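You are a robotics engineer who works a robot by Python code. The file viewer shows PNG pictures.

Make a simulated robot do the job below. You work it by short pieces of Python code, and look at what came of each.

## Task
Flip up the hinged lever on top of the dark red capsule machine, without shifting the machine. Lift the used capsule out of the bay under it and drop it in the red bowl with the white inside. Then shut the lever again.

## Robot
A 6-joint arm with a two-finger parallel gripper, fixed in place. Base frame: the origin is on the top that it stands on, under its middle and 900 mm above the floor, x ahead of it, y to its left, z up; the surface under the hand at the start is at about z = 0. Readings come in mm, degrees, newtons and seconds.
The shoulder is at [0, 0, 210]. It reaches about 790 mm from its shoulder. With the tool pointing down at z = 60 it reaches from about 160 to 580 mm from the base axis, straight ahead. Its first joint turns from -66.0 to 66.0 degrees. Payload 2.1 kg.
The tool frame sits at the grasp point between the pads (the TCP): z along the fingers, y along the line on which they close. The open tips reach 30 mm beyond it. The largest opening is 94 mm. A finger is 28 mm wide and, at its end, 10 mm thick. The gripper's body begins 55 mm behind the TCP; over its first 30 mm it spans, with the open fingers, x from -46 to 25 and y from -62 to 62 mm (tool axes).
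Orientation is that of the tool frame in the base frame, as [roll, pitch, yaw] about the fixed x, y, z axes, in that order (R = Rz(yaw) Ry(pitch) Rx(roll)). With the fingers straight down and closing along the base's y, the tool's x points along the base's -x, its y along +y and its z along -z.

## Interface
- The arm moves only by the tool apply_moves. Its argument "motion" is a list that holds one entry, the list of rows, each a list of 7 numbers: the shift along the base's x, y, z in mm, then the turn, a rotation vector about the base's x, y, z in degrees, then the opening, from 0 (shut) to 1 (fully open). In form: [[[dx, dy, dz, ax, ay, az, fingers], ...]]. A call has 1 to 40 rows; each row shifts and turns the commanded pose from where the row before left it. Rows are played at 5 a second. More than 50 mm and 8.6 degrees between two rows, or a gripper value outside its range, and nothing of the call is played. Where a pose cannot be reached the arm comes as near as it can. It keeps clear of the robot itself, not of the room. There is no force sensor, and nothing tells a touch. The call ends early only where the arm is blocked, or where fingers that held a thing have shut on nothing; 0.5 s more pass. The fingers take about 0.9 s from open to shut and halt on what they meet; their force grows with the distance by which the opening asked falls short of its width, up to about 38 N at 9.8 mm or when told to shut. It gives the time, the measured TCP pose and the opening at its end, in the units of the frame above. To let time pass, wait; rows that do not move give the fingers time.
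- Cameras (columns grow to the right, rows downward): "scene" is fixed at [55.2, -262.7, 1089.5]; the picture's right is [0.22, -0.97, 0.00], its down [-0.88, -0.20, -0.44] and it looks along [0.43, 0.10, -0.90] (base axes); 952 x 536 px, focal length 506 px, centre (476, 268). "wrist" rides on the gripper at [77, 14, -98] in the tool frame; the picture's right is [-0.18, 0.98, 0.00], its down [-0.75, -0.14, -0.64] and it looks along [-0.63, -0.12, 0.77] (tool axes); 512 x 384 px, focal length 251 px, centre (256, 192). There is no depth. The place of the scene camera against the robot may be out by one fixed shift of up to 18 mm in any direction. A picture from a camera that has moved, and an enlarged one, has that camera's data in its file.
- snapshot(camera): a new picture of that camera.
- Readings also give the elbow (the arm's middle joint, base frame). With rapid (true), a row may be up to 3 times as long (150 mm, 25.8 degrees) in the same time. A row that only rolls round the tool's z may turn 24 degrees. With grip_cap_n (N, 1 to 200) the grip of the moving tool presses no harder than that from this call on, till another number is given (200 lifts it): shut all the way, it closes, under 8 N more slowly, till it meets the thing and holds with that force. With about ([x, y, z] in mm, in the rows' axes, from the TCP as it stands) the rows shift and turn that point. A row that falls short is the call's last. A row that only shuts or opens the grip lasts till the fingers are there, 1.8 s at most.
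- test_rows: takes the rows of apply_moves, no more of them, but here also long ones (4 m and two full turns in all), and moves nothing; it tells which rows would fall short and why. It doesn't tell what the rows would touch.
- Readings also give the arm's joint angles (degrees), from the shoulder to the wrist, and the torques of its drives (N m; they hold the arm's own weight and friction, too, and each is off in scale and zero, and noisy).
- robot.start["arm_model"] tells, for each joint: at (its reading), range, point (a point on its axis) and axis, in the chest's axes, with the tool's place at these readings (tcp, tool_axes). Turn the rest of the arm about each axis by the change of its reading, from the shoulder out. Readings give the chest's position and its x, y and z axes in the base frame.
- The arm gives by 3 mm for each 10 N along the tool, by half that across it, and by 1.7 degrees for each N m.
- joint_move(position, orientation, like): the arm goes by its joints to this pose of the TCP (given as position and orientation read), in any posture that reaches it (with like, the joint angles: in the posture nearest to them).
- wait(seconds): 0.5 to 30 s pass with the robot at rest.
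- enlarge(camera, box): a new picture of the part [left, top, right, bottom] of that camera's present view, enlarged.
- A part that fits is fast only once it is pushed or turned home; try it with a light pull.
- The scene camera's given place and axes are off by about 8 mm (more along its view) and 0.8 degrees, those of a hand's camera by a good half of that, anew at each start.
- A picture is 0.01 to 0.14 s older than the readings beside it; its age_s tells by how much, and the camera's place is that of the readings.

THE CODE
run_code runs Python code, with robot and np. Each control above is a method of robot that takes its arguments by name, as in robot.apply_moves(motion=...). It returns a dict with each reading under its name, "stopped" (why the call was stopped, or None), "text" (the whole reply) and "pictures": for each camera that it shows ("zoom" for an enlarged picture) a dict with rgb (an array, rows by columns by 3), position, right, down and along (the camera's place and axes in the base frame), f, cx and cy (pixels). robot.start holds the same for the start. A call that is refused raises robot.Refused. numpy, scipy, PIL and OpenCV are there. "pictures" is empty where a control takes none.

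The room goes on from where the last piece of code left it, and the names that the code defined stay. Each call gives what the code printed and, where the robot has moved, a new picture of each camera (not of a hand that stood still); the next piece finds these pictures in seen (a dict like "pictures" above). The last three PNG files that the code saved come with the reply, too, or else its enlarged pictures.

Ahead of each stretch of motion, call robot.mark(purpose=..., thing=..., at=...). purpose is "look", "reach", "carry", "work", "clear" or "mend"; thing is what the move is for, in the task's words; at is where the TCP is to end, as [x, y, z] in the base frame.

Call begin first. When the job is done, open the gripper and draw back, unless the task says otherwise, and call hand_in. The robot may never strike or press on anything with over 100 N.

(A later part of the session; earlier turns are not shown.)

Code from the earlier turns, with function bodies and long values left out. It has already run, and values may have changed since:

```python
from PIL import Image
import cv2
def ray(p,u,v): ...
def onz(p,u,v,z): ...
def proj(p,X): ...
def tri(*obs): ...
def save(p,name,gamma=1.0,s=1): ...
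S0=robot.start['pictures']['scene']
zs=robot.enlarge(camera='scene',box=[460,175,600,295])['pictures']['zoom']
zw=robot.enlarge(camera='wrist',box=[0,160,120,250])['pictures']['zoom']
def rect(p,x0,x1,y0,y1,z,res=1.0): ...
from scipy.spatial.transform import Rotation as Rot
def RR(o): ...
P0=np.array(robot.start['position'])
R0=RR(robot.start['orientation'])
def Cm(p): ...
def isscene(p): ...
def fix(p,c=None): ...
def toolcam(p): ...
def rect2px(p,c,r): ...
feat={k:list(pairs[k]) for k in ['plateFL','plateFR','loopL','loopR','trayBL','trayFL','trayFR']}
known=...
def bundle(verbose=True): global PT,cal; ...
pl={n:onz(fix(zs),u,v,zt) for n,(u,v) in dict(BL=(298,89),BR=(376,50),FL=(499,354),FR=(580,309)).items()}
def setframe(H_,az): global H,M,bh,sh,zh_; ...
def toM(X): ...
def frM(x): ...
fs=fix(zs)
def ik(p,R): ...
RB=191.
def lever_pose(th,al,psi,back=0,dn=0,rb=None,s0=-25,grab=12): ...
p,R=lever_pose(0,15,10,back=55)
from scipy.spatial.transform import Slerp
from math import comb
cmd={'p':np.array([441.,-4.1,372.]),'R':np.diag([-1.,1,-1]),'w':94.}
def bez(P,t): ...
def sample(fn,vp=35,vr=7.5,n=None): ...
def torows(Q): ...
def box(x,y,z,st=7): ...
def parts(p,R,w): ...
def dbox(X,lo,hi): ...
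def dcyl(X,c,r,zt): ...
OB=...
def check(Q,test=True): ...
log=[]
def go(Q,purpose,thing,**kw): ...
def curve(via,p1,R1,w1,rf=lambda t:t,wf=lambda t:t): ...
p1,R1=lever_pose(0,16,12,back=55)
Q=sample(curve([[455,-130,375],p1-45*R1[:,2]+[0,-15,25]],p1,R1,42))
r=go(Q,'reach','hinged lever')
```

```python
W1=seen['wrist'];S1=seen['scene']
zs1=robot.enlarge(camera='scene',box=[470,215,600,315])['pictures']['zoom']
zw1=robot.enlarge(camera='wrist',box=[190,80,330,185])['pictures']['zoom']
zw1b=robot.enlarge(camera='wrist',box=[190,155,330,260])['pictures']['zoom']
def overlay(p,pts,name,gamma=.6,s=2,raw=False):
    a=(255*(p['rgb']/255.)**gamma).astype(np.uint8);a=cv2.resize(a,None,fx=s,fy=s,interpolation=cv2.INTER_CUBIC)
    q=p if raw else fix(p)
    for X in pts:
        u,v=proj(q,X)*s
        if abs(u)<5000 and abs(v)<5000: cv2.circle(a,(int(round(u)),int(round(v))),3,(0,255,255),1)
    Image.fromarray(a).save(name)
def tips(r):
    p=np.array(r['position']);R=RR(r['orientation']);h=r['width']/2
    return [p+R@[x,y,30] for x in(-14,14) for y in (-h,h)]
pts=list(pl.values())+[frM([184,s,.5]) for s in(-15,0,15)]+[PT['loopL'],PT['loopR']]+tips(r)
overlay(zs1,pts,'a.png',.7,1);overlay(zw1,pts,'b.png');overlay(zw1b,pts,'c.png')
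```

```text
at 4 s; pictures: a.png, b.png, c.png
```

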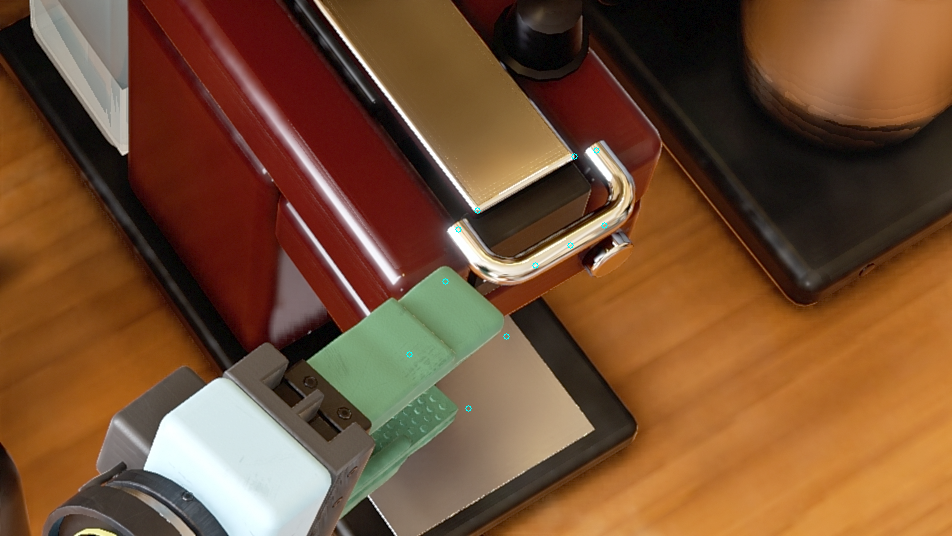

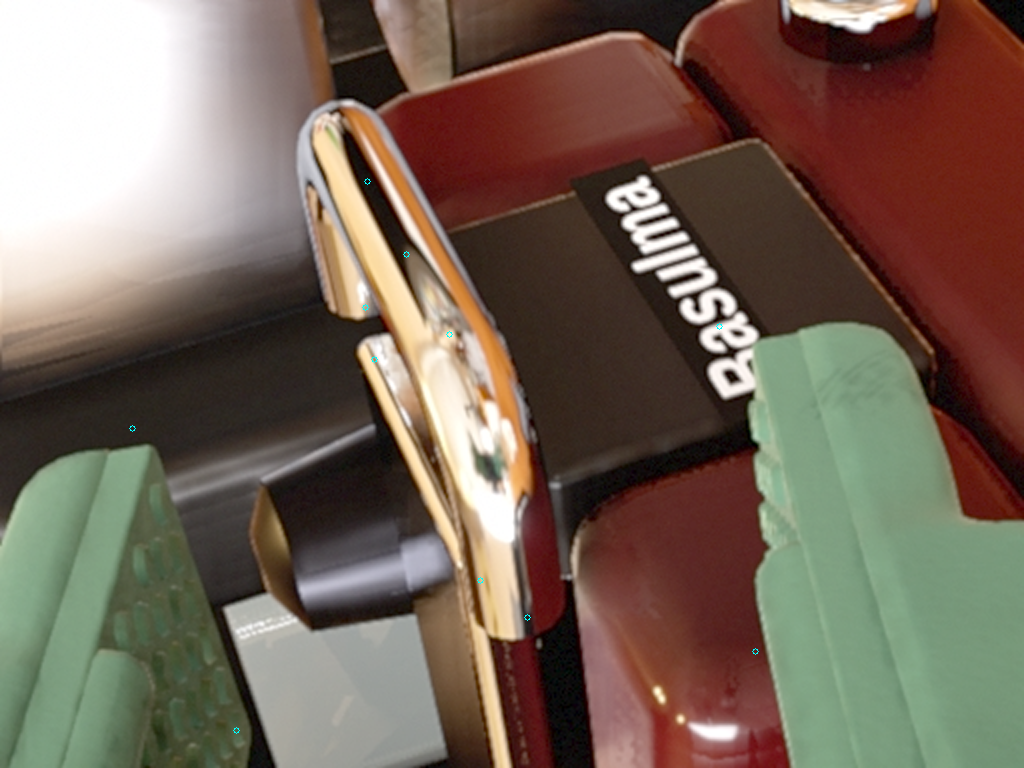

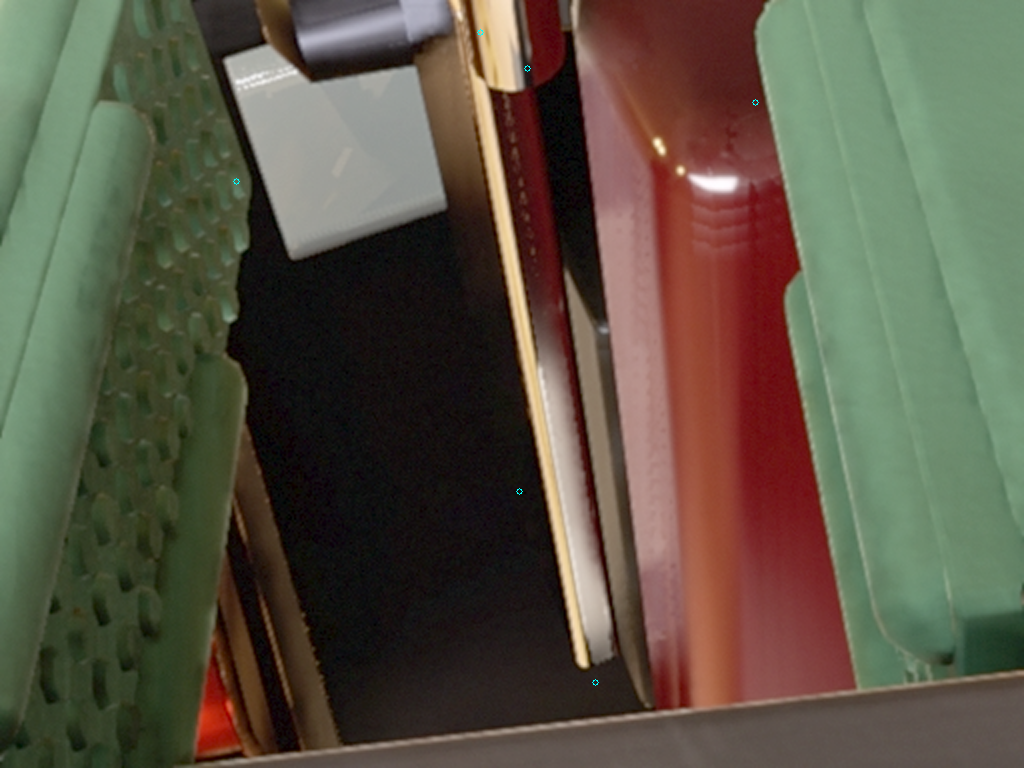

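```python
feat['plateFR'].append((zw1,181,171))
feat['plateBL']=[(zs,298,89),(zw1b,290,333)]
feat['trayFR'].append((W1,448,13.5));feat['trayBL'].append((W1,481,148))
feat['blockFR']=[(zs,595,337),(zw,115,215)]
T1=tips(r)
known+=[(toolcam(zw1),76,223,[13.5,-21.4,29.5],1.5),(toolcam(zw1),378.5,171,[13.5,21.4,29.5],1.5),(zs1,458,408,T1[3],0.7)]
s=bundle()
for k in PT: print(k,toM(PT[k]))
fs=fix(zs);fw=fix(zw1)
print('bar',toM(tri((fix(zs1),570,246),(fw,203,125))[0]))
print('armend',toM(tri((fix(zs1),457,227),(fw,259,304))[0]))
print('blockcorner',[toM(onz(fw,277,242,z)) for z in (232,234,236)])
print('button',toM(tri((fix(zs1),610,255),(fix(W1),307,75))[0]))
print('tips',[toM(t) for t in T1])
```

```text
cal [-3.25  7.85 -4.18  0.4   0.64 -0.68  0.09 -2.09  6.2  -0.45 -0.1  -0.05] cost 12.180399103533901 n 88 max 2.5558692768764706
plateFL [ 511.23 -280.56  243.07] [1.38 1.13 1.44]
plateFR [ 540.94 -310.28  243.51] [1.45 0.76 0.81]
loopL [ 503.77 -275.36  240.49] [1.35 1.12 1.43]
loopR [ 546.47 -317.65  242.03] [1.58 1.2  1.49]
trayBL [ 533.98 -220.11   19.55] [2.24 1.34 2.91]
trayFL [ 470.74 -283.14   19.06] [1.9  1.75 3.  ]
trayFR [ 540.9  -354.28   18.34] [2.21 1.67 2.7 ]
knob [433.14   2.72 236.87] [1.48 0.73 3.81]
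socket [639.83  35.49 222.49] [3.91 1.39 4.36]
knot [ 452.8  -415.12   -0.45] [1.9  2.05 1.1 ]
spot [ 379.65 -181.2     0.22] [1.93 2.27 1.02]
plateBL [ 622.   -168.28  244.6 ] [1.79 0.94 1.25]
blockFR [ 535.33 -319.64  232.9 ] [1.56 1.21 1.52]
plateFL [156.98 -18.37   3.57]
plateFR [157.2   23.66   4.01]
loopL [158.53 -27.33   0.99]
loopR [158.55  32.77   2.53]
trayBL [  98.01  -44.71 -219.95]
trayFL [ 187.29  -45.33 -220.44]
trayFR [ 188.5    54.58 -221.16]
knob [  10.55 -273.14   -2.63]
socket [-158.14 -149.26  -17.01]
knot [ 293.73   34.75 -239.95]
spot [ 178.91 -181.79 -239.28]
plateBL [ -0.75 -18.61   5.1 ]
blockFR [167.8   26.25  -6.6 ]
bar [183.58   2.43   0.3 ]
armend [157.19 -27.2    0.8 ]
blockcorner [array([162.29, -16.99,  -7.5 ]), array([169.41, -24.82,  -5.5 ]), array([176.54, -32.65,  -3.5 ])]
button [172.7   45.13 -71.2 ]
tips [array([183.67, -56.86,  32.1 ]), array([186.04, -68.56,  -9.  ]), array([211.07, -51.13,  32.06]), array([213.45, -62.84,  -9.04])]
at 4 s; pictures: none, as the robot has not moved
```

```python
setframe(frM([0,2.6,1.1]),45.3)
p1,R1=lever_pose(0,14,8,dn=0.5)
Q=sample(curve([(cmd['p']+p1)/2+[0,0,-1]],p1,R1,21,wf=lambda t:(t-.6)/.4),vp=18)
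Q.append(Q[-1])
check(Q,test=False)
r=go(Q,'reach','hinged lever')
zs2=robot.enlarge(camera='scene',box=[460,175,600,295])['pictures']['zoom']
zw2=robot.enlarge(camera='wrist',box=[150,70,370,235])['pictures']['zoom']
save(zs2,'a.png',0.7);save(zw2,'b.png',0.7,2)
```

```text
7 rows {'kettle': (91.8, 'arm', 5), 'khandle': (35.8, 'body', 2), 'machine': (3.1, 'fing', 6), 'spare': (62.9, 'fing', 6), 'coffee': (151.8, 'fing', 6), 'wall': (307.3, 'body', 6), 'rack': (276.0, 'body', 5), 'bowl': (132.1, 'body', 6)}
jmin [ 29.33   4.43 126.62 -27.21  15.65 -82.72 241.68] jmax [ 31.03  17.57 128.88  -7.01  15.96 -61.88 282.07] step [ 0.49  3.65  0.82  5.58  0.17  5.76 11.23]
time_s: 5.2
position: [475.7, -295.5, 242.9]
orientation: [-103.8, 0.1, -126.4]
width: 21.0
joint angles: [29.5, 17.8, 0.0, 129.2, -26.4, 15.4, -62.7]
joint torques: [0.7, -7.45, -0.3, -6.26, -0.16, -1.11, 0.06]
elbow: [63.0, -40.6, 450.1]
joints allow a turn about the tool's z of: [230.0, -110.0]
chest position: [0.3, -0.2, 209.4]
chest axes: [[1.0, 0.0, 0.0], [0.0, 1.0, 0.0], [0.0, 0.0, 1.0]]
stopped None err [ 0.61 -0.55 -1.1 ] [-0.04 -0.22  0.3 ]
at 5 s; pictures: scene, wrist, a.png, b.png
```

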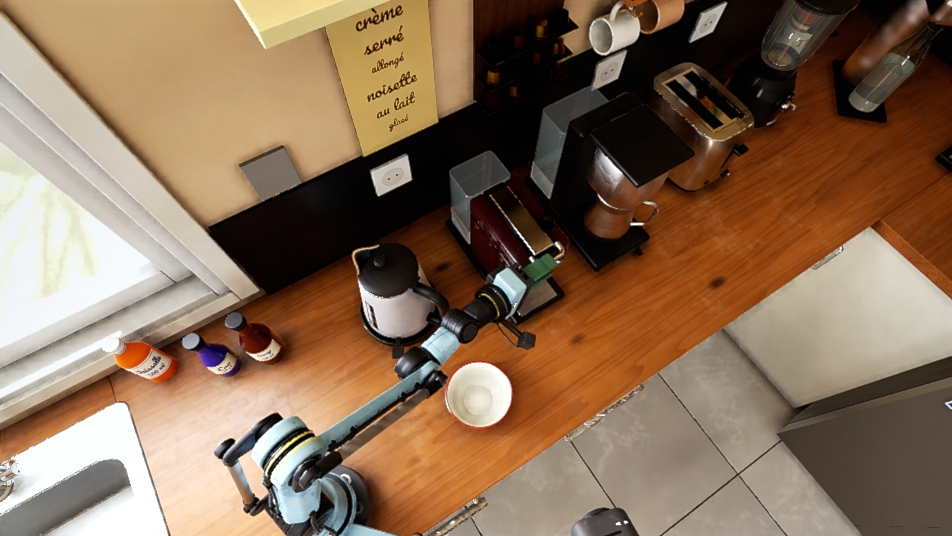

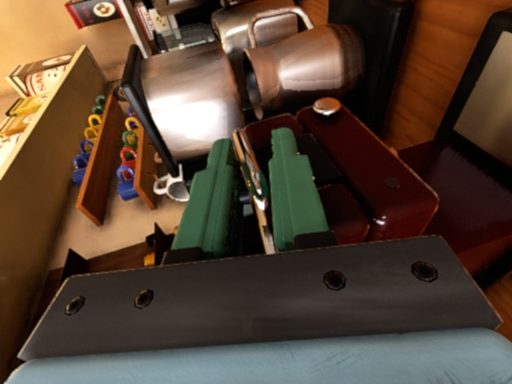

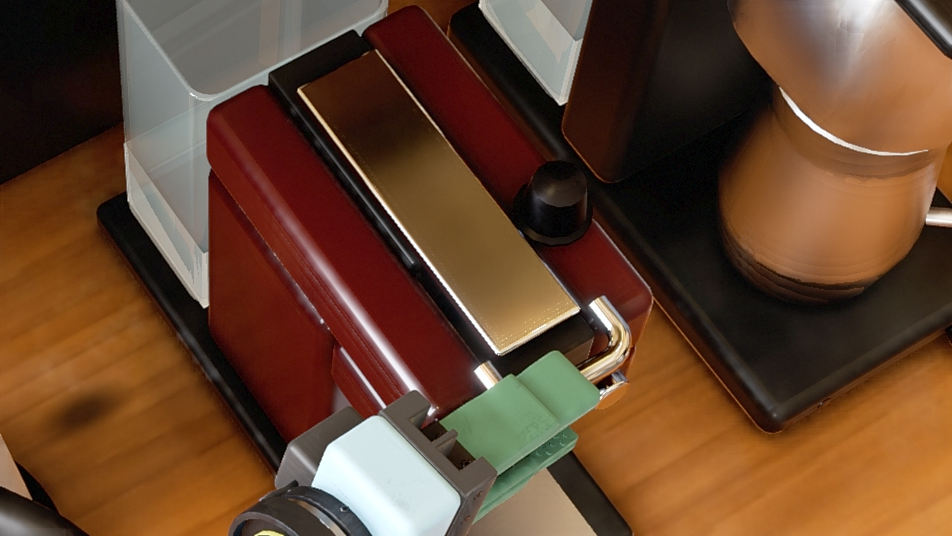

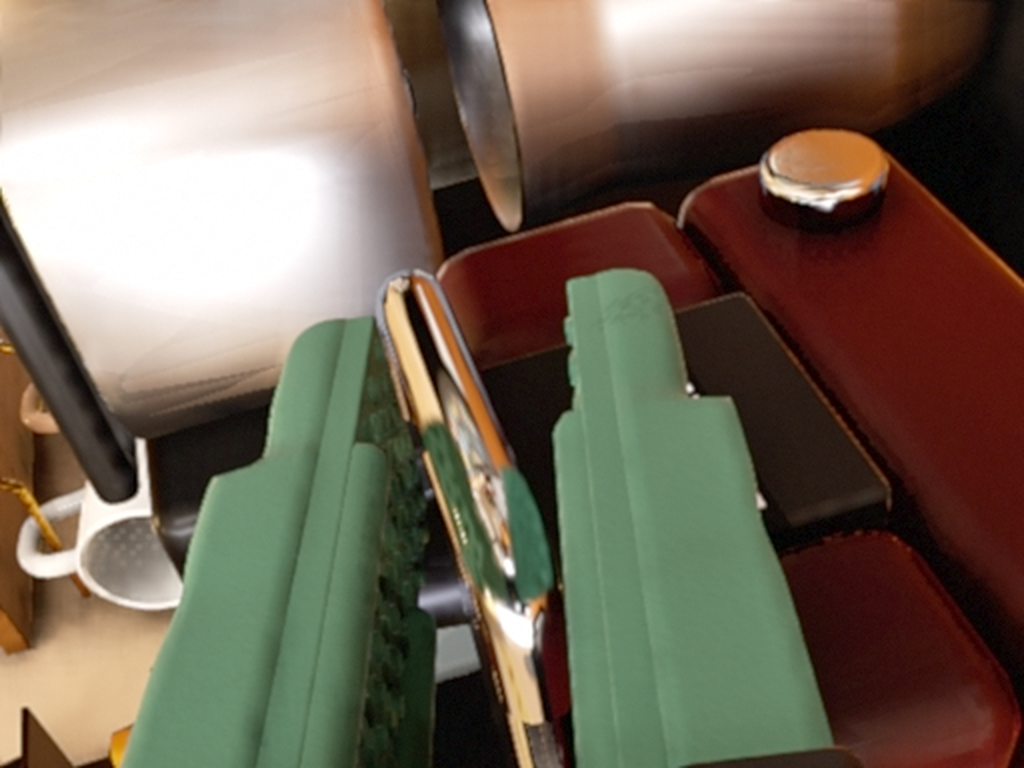

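```python
def arcpose(th,w=21):
    al=np.interp(th,[0,70],[14,4]);rb=np.interp(th,[8,35],[191,186]);dn=np.interp(th,[0,70],[.5,0])
    return (*lever_pose(th,al,8,dn=dn,rb=rb),w)
Q=sample(lambda t:arcpose(68*t),vp=17)
check(Q,test=False)
r=go(Q,'work','hinged lever')
zs3=robot.enlarge(camera='scene',box=[460,175,600,295])['pictures']['zoom']
zs3b=robot.enlarge(camera='scene',box=[440,110,600,280])['pictures']['zoom']
zw3_=robot.enlarge(camera='wrist',box=[150,70,370,235])['pictures']['zoom']
save(zs3,'a.png',0.55);save(zw3_,'b.png',0.7,2);save(zs3b,'c.png',0.7)
```

```text
16 rows {'kettle': (92.4, 'arm', 0), 'khandle': (45.8, 'body', 0), 'machine': (3.4, 'fing', 0), 'spare': (62.0, 'fing', 1), 'coffee': (151.5, 'fing', 3), 'wall': (144.2, 'body', 15), 'rack': (147.5, 'body', 15), 'bowl': (137.9, 'body', 0)}
jmin [  9.14  10.51  90.14 -75.09  16.07 -80.31 283.82] jmax [ 29.11  19.1  127.63 -29.13  37.5  -58.82 406.97] step [ 1.69  1.77  3.63  5.57  1.77  3.35 10.09]
time_s: 8.9
position: [561.3, -207.4, 415.0]
orientation: [-113.0, -66.6, -114.2]
width: 21.0
joint angles: [9.2, 19.0, 0.0, 90.3, -75.2, 37.3, -80.3]
joint torques: [0.38, -9.17, -0.31, -7.08, -0.47, -0.21, 0.01]
elbow: [77.3, -12.5, 443.2]
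joints allow a turn about the tool's z of: [250.0, -90.0]
chest position: [0.3, -0.2, 209.4]
chest axes: [[1.0, 0.0, 0.0], [0.0, 1.0, 0.0], [0.0, 0.0, 1.0]]
stopped None err [-0.2  -0.22  0.06] [ 0.01 -0.13  0.2 ]
at 9 s; pictures: scene, wrist, a.png, b.png, c.png
```

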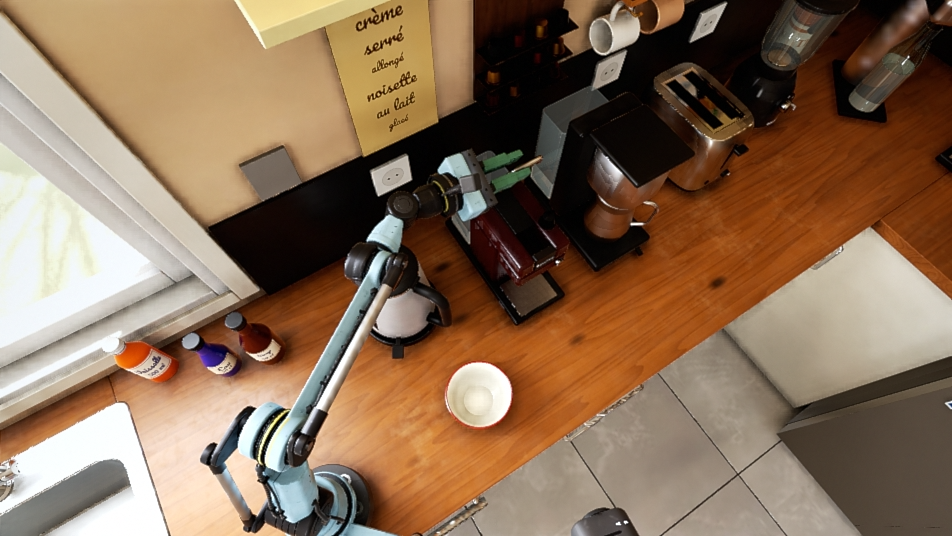

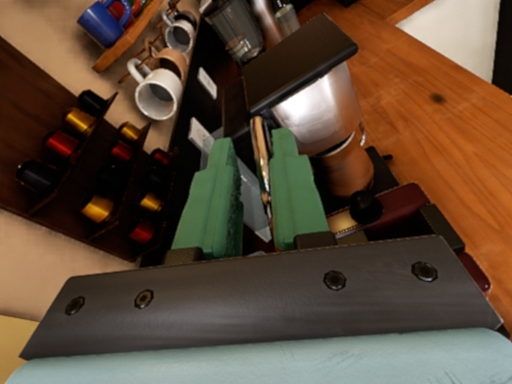

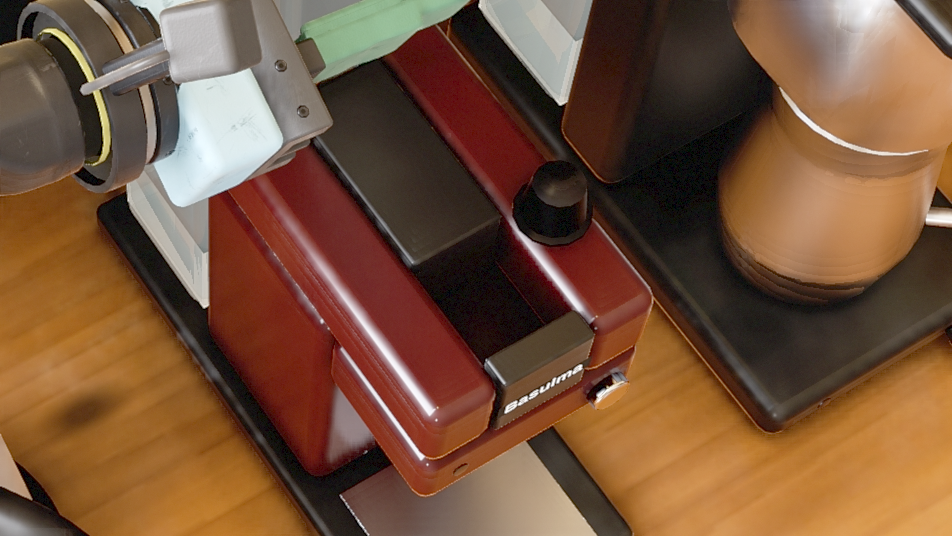

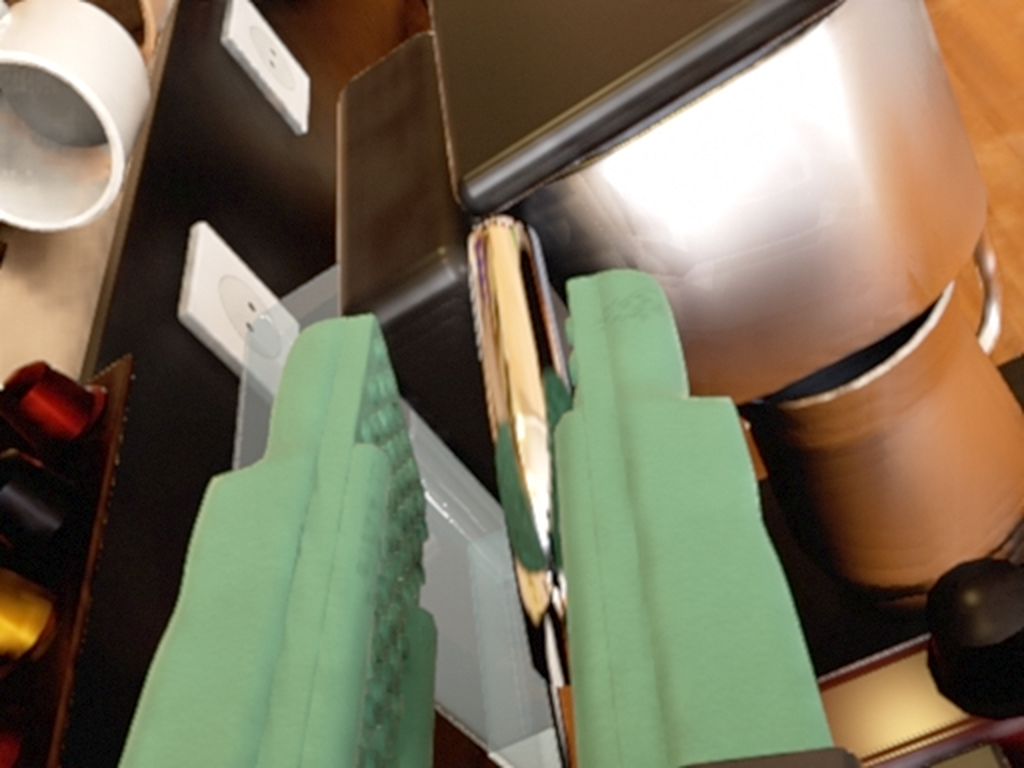

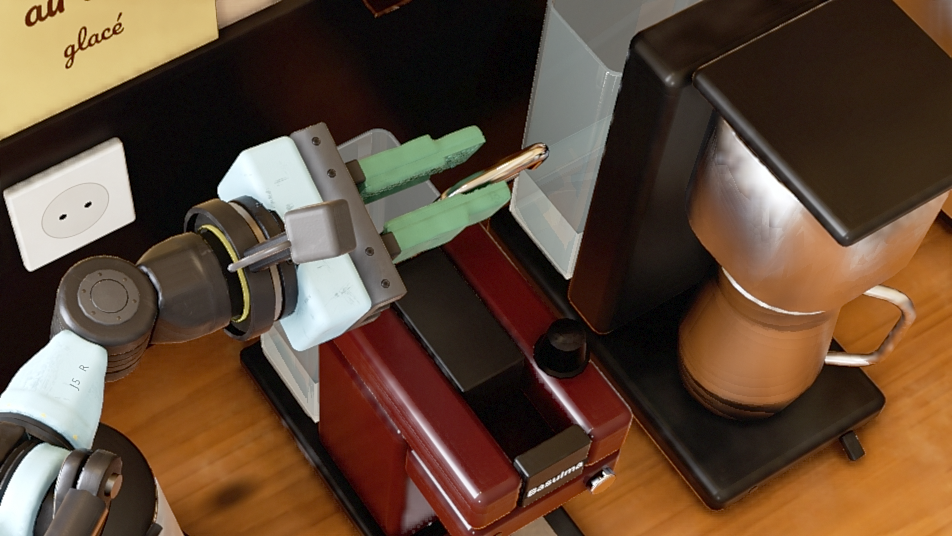

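```python
def avg(cam,box,n=8):
    Z=[robot.enlarge(camera=cam,box=box)['pictures']['zoom'] for i in range(n)]
    q=dict(Z[0]);q['rgb']=np.mean([z['rgb'] for z in Z],0);return q
zb1=avg('scene',[515,210,555,240])
zb2=avg('scene',[526,220,540,228])
zb3=avg('wrist',[320,170,500,300],4)
save(zb1,'a.png',0.45);save(zb2,'b.png',0.4);save(zb3,'c.png',0.45,2)
```

```text
at 9 s; pictures: a.png, b.png, c.png
```

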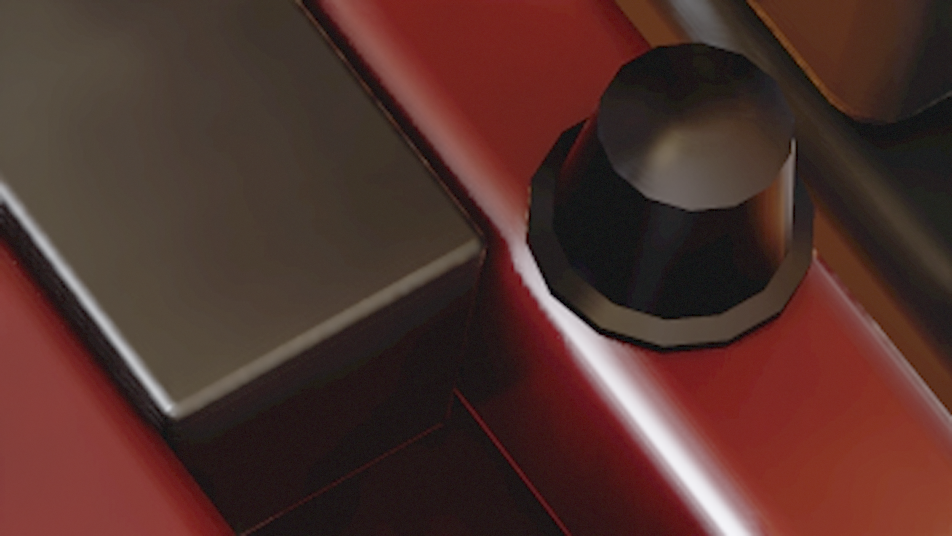

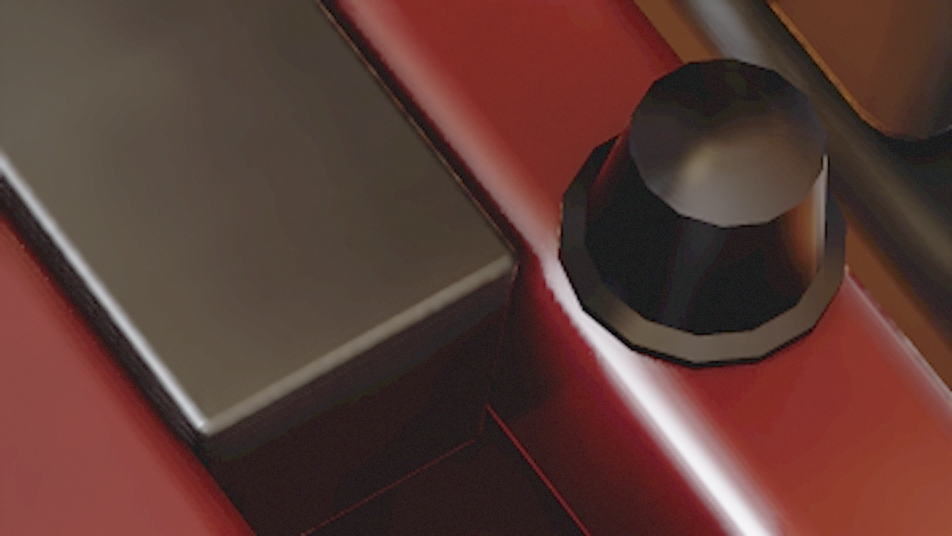

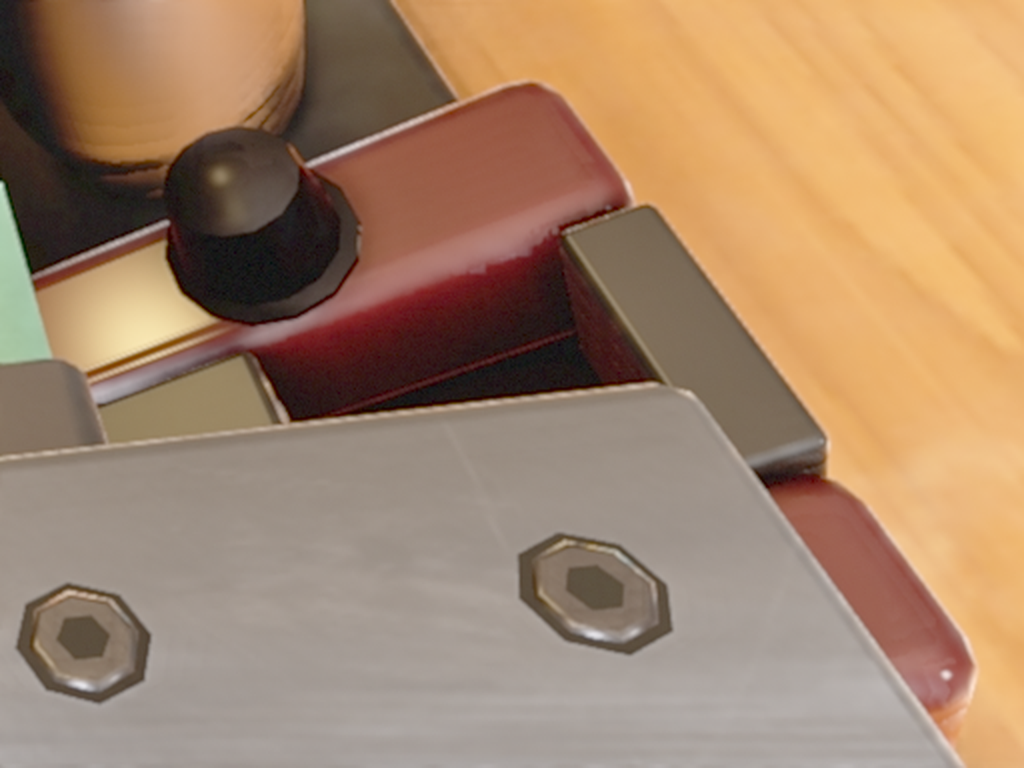

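```python
zb1=avg('scene',[512,222,562,258],12)
save(zb1,'a.png',0.42)
q=dict(zb1);q['rgb']=np.clip(zb1['rgb']*7,0,255);save(q,'b.png',0.8)
f3=fix(zs3);fw=fix(zb3)
print('rearblock FR',toM(tri((f3,500,216),(fw,124,177))[0]))
print('frontblock BR',toM(tri((f3,573,311),(fw,281,117))[0]))
print('frontblock FR',toM(tri((f3,595,336),(fw,325,103))[0]))
print('frontblock FL',toM(tri((f3,503,386),(fw,413,220))[0]))
print('cap top',toM(tri((f3,559,183),(fw,117,91))[0]),'cap base',toM(tri((f3,553,208),(fw,132,122))[0]))
for u,v in[(410,267),(485,361)]: print(toM(onz(f3,u,v,234)))
o,d=ray(f3,497,262);o=toM(o);d=d@M;print('floor',o+d*(24-o[1])/d[1],d)
```

```text
rearblock FR [98.13 21.07 -4.9 ]
frontblock BR [153.5   21.56  -5.6 ]
frontblock FR [167.79  22.9   -8.2 ]
frontblock FL [167.4  -25.04  -5.5 ]
cap top [108.91  41.17  19.4 ] cap base [108.77  41.17  -2.3 ]
[ 97.7  -25.57  -6.6 ]
[153.09 -24.16  -6.6 ]
floor [100.75  24.   -42.35] [-0.36  0.37 -0.86]
at 9 s; pictures: a.png, b.png
```

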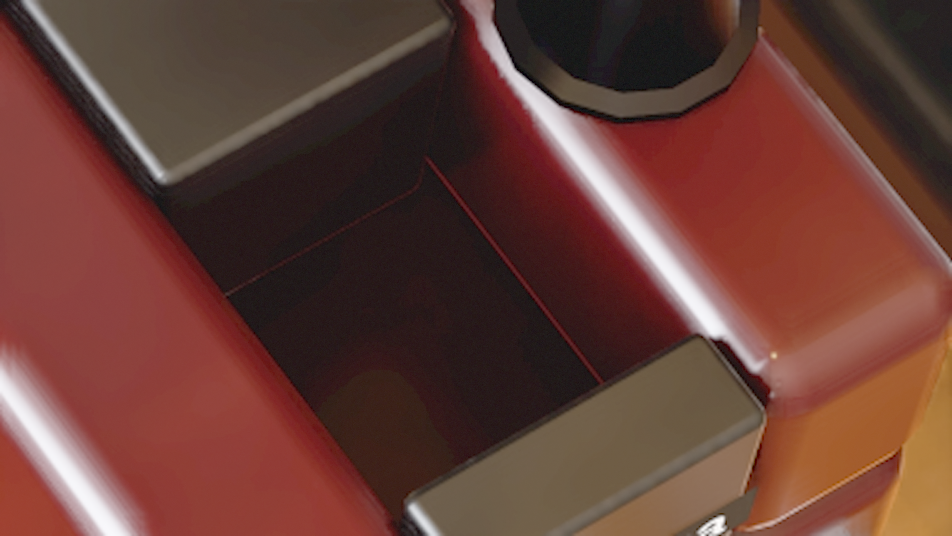

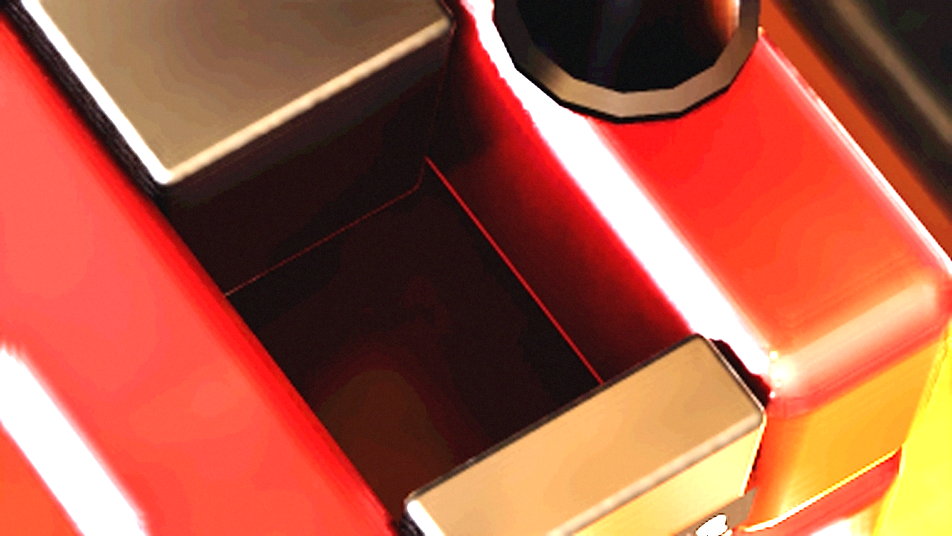

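```python
zb1=avg('scene',[516,226,556,254],40)
a=cv2.GaussianBlur(zb1['rgb'].astype(np.float32),(0,0),1.5)
print(a[200:460:30,330:600:30].mean(-1))
lo,hi=np.percentile(a[230:430,400:520],[0.5,99.8]);print(lo,hi)
Image.fromarray(np.clip((a-lo)/(hi-lo)*255,0,255).astype(np.uint8)).save('a.png')
zb3=avg('wrist',[355,215,445,260],30)
a=cv2.GaussianBlur(zb3['rgb'].astype(np.float32),(0,0),1.)
Image.fromarray(np.clip(a*14,0,255).astype(np.uint8)).resize((1024,768)).save('b.png')
zr=avg('scene',[478,10,580,105],4);save(zr,'c.png',.5)
```

```text
[[ 1.45  1.38  1.75  1.3   1.64  7.36  3.06  4.59  7.02]
 [ 1.35  1.72  1.67  1.69  1.68  1.66  2.55  3.47  4.89]
 [ 1.38  1.63  1.65  1.66  1.7   1.64  1.39  2.77  3.34]
 [ 1.66  1.7   1.67  1.88  1.7   1.66  1.66  1.31  2.91]
 [ 1.69  1.7   1.69  1.73  1.77  1.68  1.67  1.68  5.72]
 [ 1.67  1.99  2.28  2.01  1.89  1.82  1.69  1.41  1.33]
 [ 2.09  2.67  3.29  2.56  2.02  1.66  1.74  1.72  1.33]
 [ 2.86  3.3   3.63  3.32  2.59  1.77  1.7   1.64  1.66]
 [ 6.99  3.66  3.64  3.32  2.78  2.28  1.68  2.97 25.23]]
0.9375006034970284 11.718091817855779
at 9 s; pictures: a.png, b.png, c.png
```

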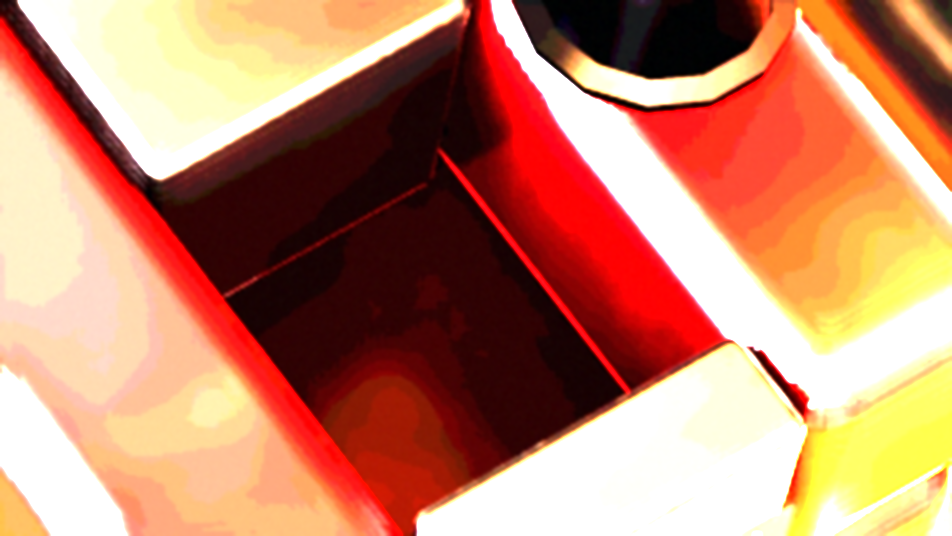

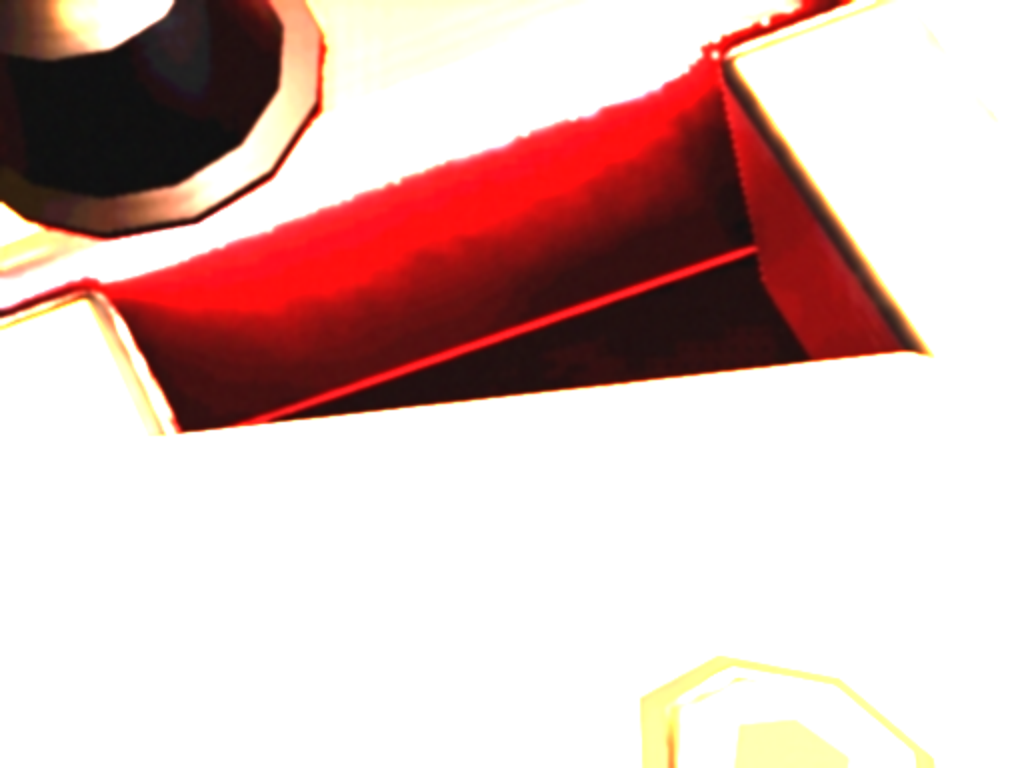

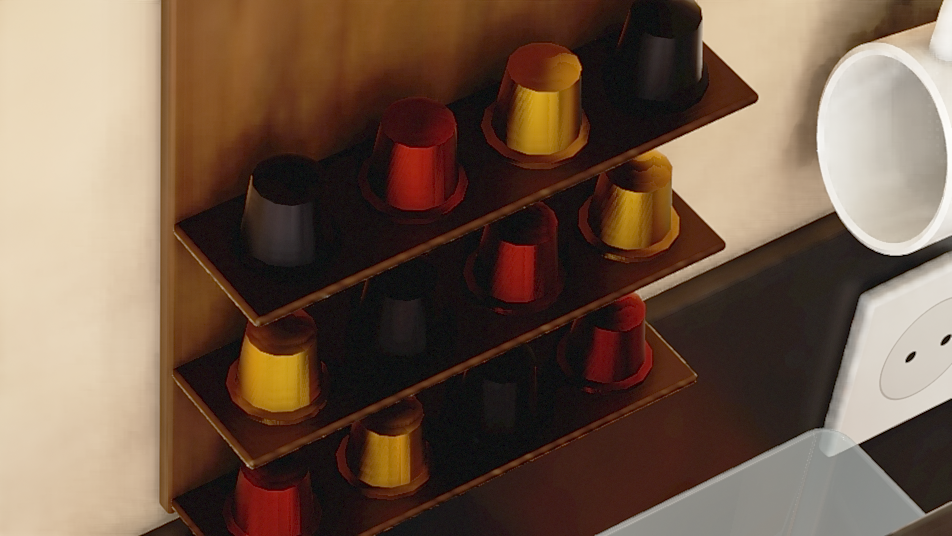

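```python
Q=sample(lambda t:arcpose(68+14*t),vp=13)
check(Q,test=False)
r=go(Q,'work','hinged lever')
def shift(ref=zs):
    z=robot.enlarge(camera='scene',box=[460,175,600,295])['pictures']['zoom'];out=[]
    for (u0,v0,u1,v1) in [(290,420,470,530),(590,240,680,340),(505,150,610,255)]:
        g=lambda p:cv2.GaussianBlur(np.sqrt(p['rgb'][v0:v1,u0:u1].mean(-1)).astype(np.float32),(0,0),1)
        try:
            cc,Wm=cv2.findTransformECC(g(ref),g(z),np.eye(2,3,dtype=np.float32),cv2.MOTION_TRANSLATION);out.append((round(cc,3),(Wm[:,2]*1000/z['f']).round(2).tolist()))
        except Exception as e: out.append(None)
    print('shift mm',out);return z
z=shift()
zs4=avg('scene',[450,105,600,275],3)
zw4=avg('wrist',[150,70,370,235],2)
zb4=avg('wrist',[350,180,512,310],12)
save(zs4,'a.png',0.6);save(zw4,'b.png',0.7,2);save(zb4,'c.png',0.42,2)
```

```text
6 rows {'kettle': (148.5, 'body', 0), 'khandle': (158.1, 'body', 0), 'machine': (131.0, 'body', 0), 'spare': (134.9, 'fing', 0), 'coffee': (165.8, 'fing', 0), 'wall': (103.2, 'body', 5), 'rack': (113.0, 'fing', 5), 'bowl': (317.2, 'body', 0)}
jmin [  4.05  19.61  84.74 -77.81  37.89 -91.3  409.31] jmax [  8.75  27.13  89.71 -75.36  44.19 -81.2  438.13] step [1.32 2.12 1.4  0.68 1.79 2.77 8.05]
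time_s: 10.5
position: [592.7, -176.2, 426.4]
orientation: [-138.8, -78.5, -89.5]
width: 21.2
joint angles: [4.1, 27.3, 0.0, 84.7, -77.6, 44.4, -91.3]
joint torques: [-0.1, -9.81, -0.32, -7.03, -0.7, -0.26, 0.11]
elbow: [114.6, -7.4, 430.8]
joints allow a turn about the tool's z of: [260.0, -80.0]
chest position: [0.3, -0.2, 209.4]
chest axes: [[1.0, 0.0, 0.0], [0.0, 1.0, 0.0], [0.0, 0.0, 1.0]]
stopped None err [ 0.14 -0.42 -0.16] [ 0.2   0.02 -0.16]
shift mm [(0.985, [0.05999999865889549, 0.07999999821186066]), (0.71, [0.17000000178813934, 0.3499999940395355]), (0.743, [1.9199999570846558, -0.6299999952316284])]
at 11 s; pictures: scene, wrist, a.png, b.png, c.png
```

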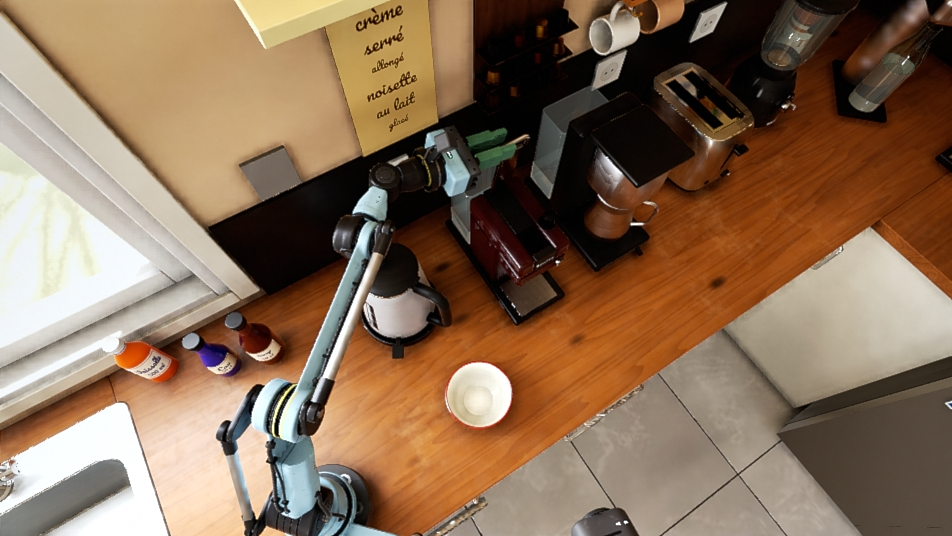

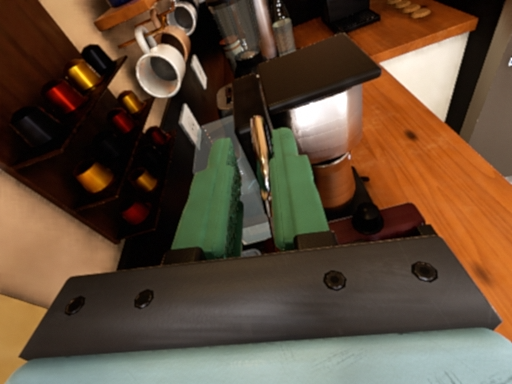

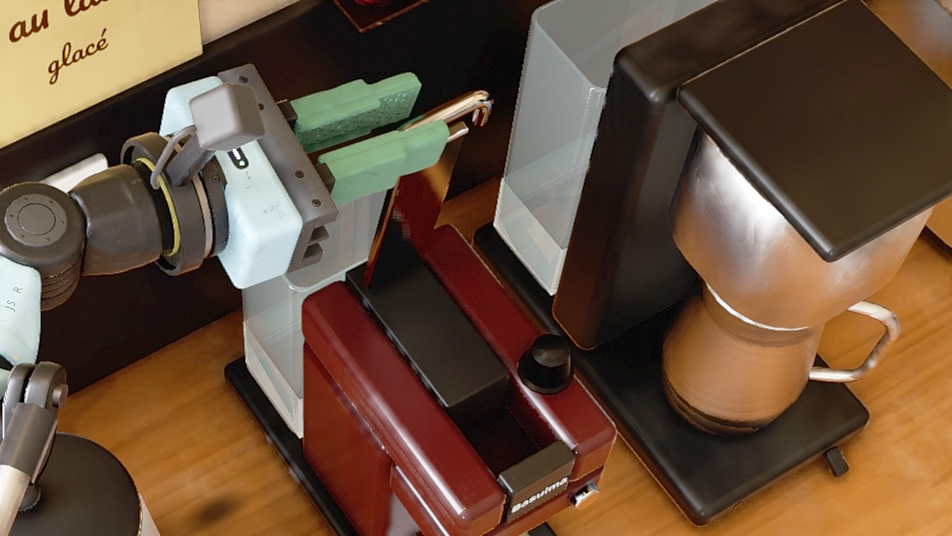

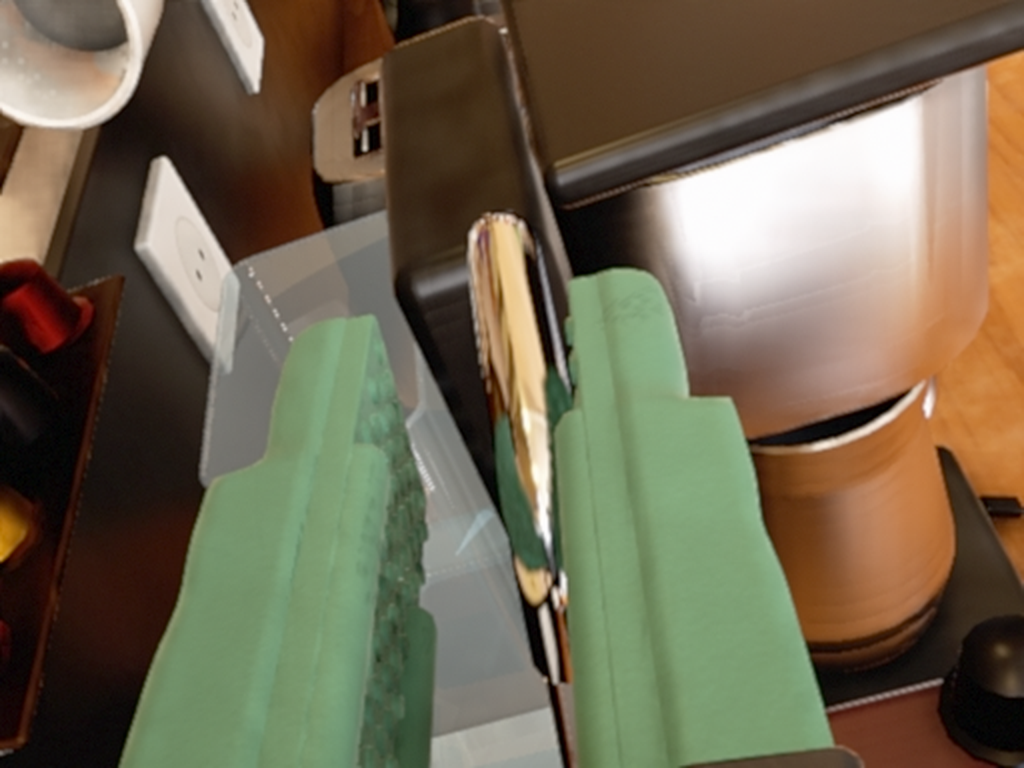

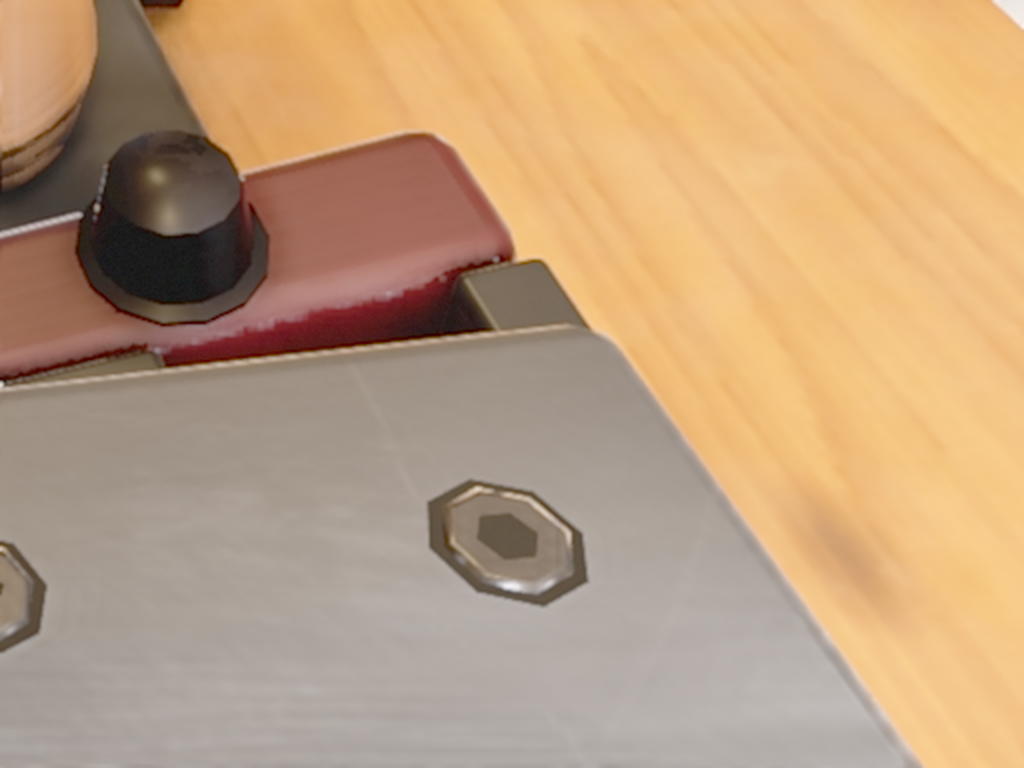

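```python
for i in range(3):
    q=robot.snapshot(camera='scene');print({k:v for k,v in q.items() if k not in('pictures',)})
zl=avg('scene',[480,120,550,205],4)
def leverpts(th):
    t=np.radians(th);r_=-bh*np.cos(t)+zh_*np.sin(t);n=bh*np.sin(t)+zh_*np.cos(t)
    return [H+r_*a+sh*s_+n*c for a,s_,c in[(184,-15,0),(184,0,0),(184,15,0),(158,30,0),(158,-30,0),(157,21,-3),(157,-21,-3),(0,21,-3),(0,-21,-3),(80,21,-3)]]
overlay(zl,leverpts(80),'a.png',.55,1)
# floor edge from two views
def plane(p,a,b):
    o,d1=ray(fix(p),*a);_,d2=ray(fix(p),*b);n=np.cross(d1@M,d2@M);return n,n@toM(o)
n1,c1=plane(zb1,(442,152),(628,391));n2,c2=plane(zb3,(120,213),(375,125))
print('floor edge',np.linalg.solve(np.array([n1,n2,[1,0,0]]),[c1,c2,125]))
full=avg('scene',[330,120,730,450],3);save(full,'b.png',.6)
```

```text
{'stopped': None, 'text': 'taken', 'taken': ''}
{'stopped': None, 'text': 'taken', 'taken': ''}
{'stopped': None, 'text': 'taken', 'taken': ''}
floor edge [ 125.     51.   -104.62]
at 11 s; pictures: a.png, b.png
```

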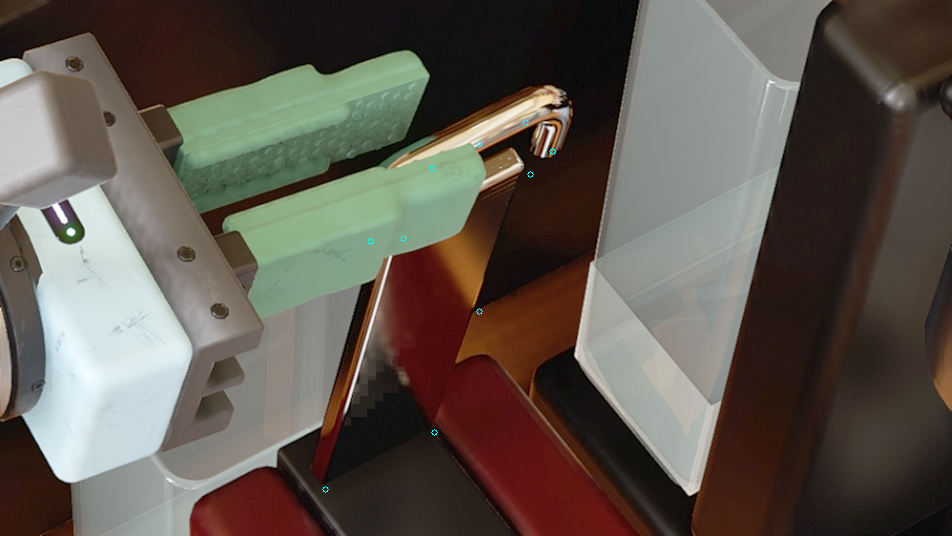

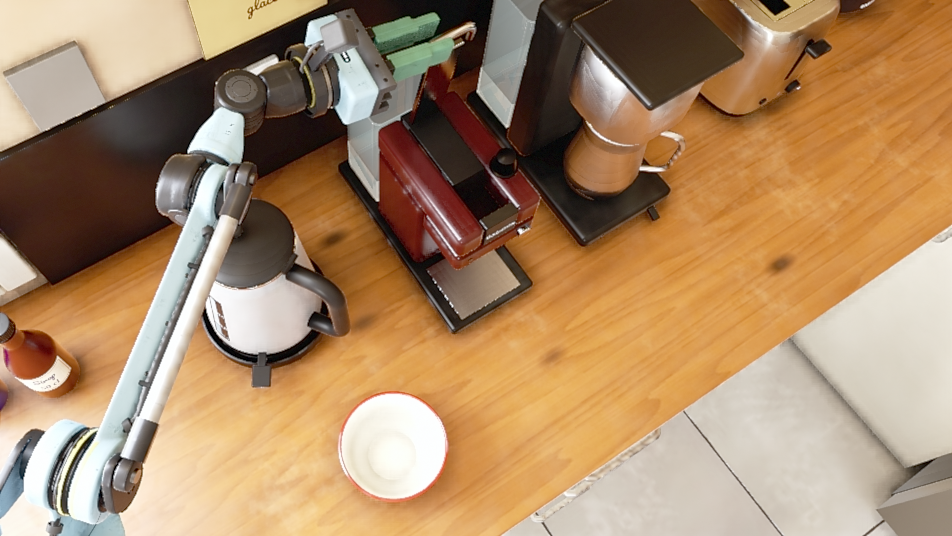

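```python
r=go([(cmd['p'],cmd['R'],46)],'clear','hinged lever')
zl2=avg('scene',[480,120,550,205],2)
overlay(zl2,leverpts(80),'a.png',.55,1)
```

```text
time_s: 11.5
position: [592.7, -176.1, 426.4]
orientation: [-138.7, -78.5, -89.6]
width: 46.1
joint angles: [4.0, 27.3, 0.0, 84.7, -77.6, 44.4, -91.3]
joint torques: [0.36, -9.85, -0.32, -7.34, -0.66, -0.21, 0.06]
elbow: [114.6, -7.4, 430.8]
joints allow a turn about the tool's z of: [260.0, -80.0]
chest position: [0.3, -0.2, 209.4]
chest axes: [[1.0, 0.0, 0.0], [0.0, 1.0, 0.0], [0.0, 0.0, 1.0]]
stopped None err [ 0.14 -0.32 -0.16] [ 0.2  -0.   -0.16]
at 12 s; pictures: scene, wrist, a.png
```

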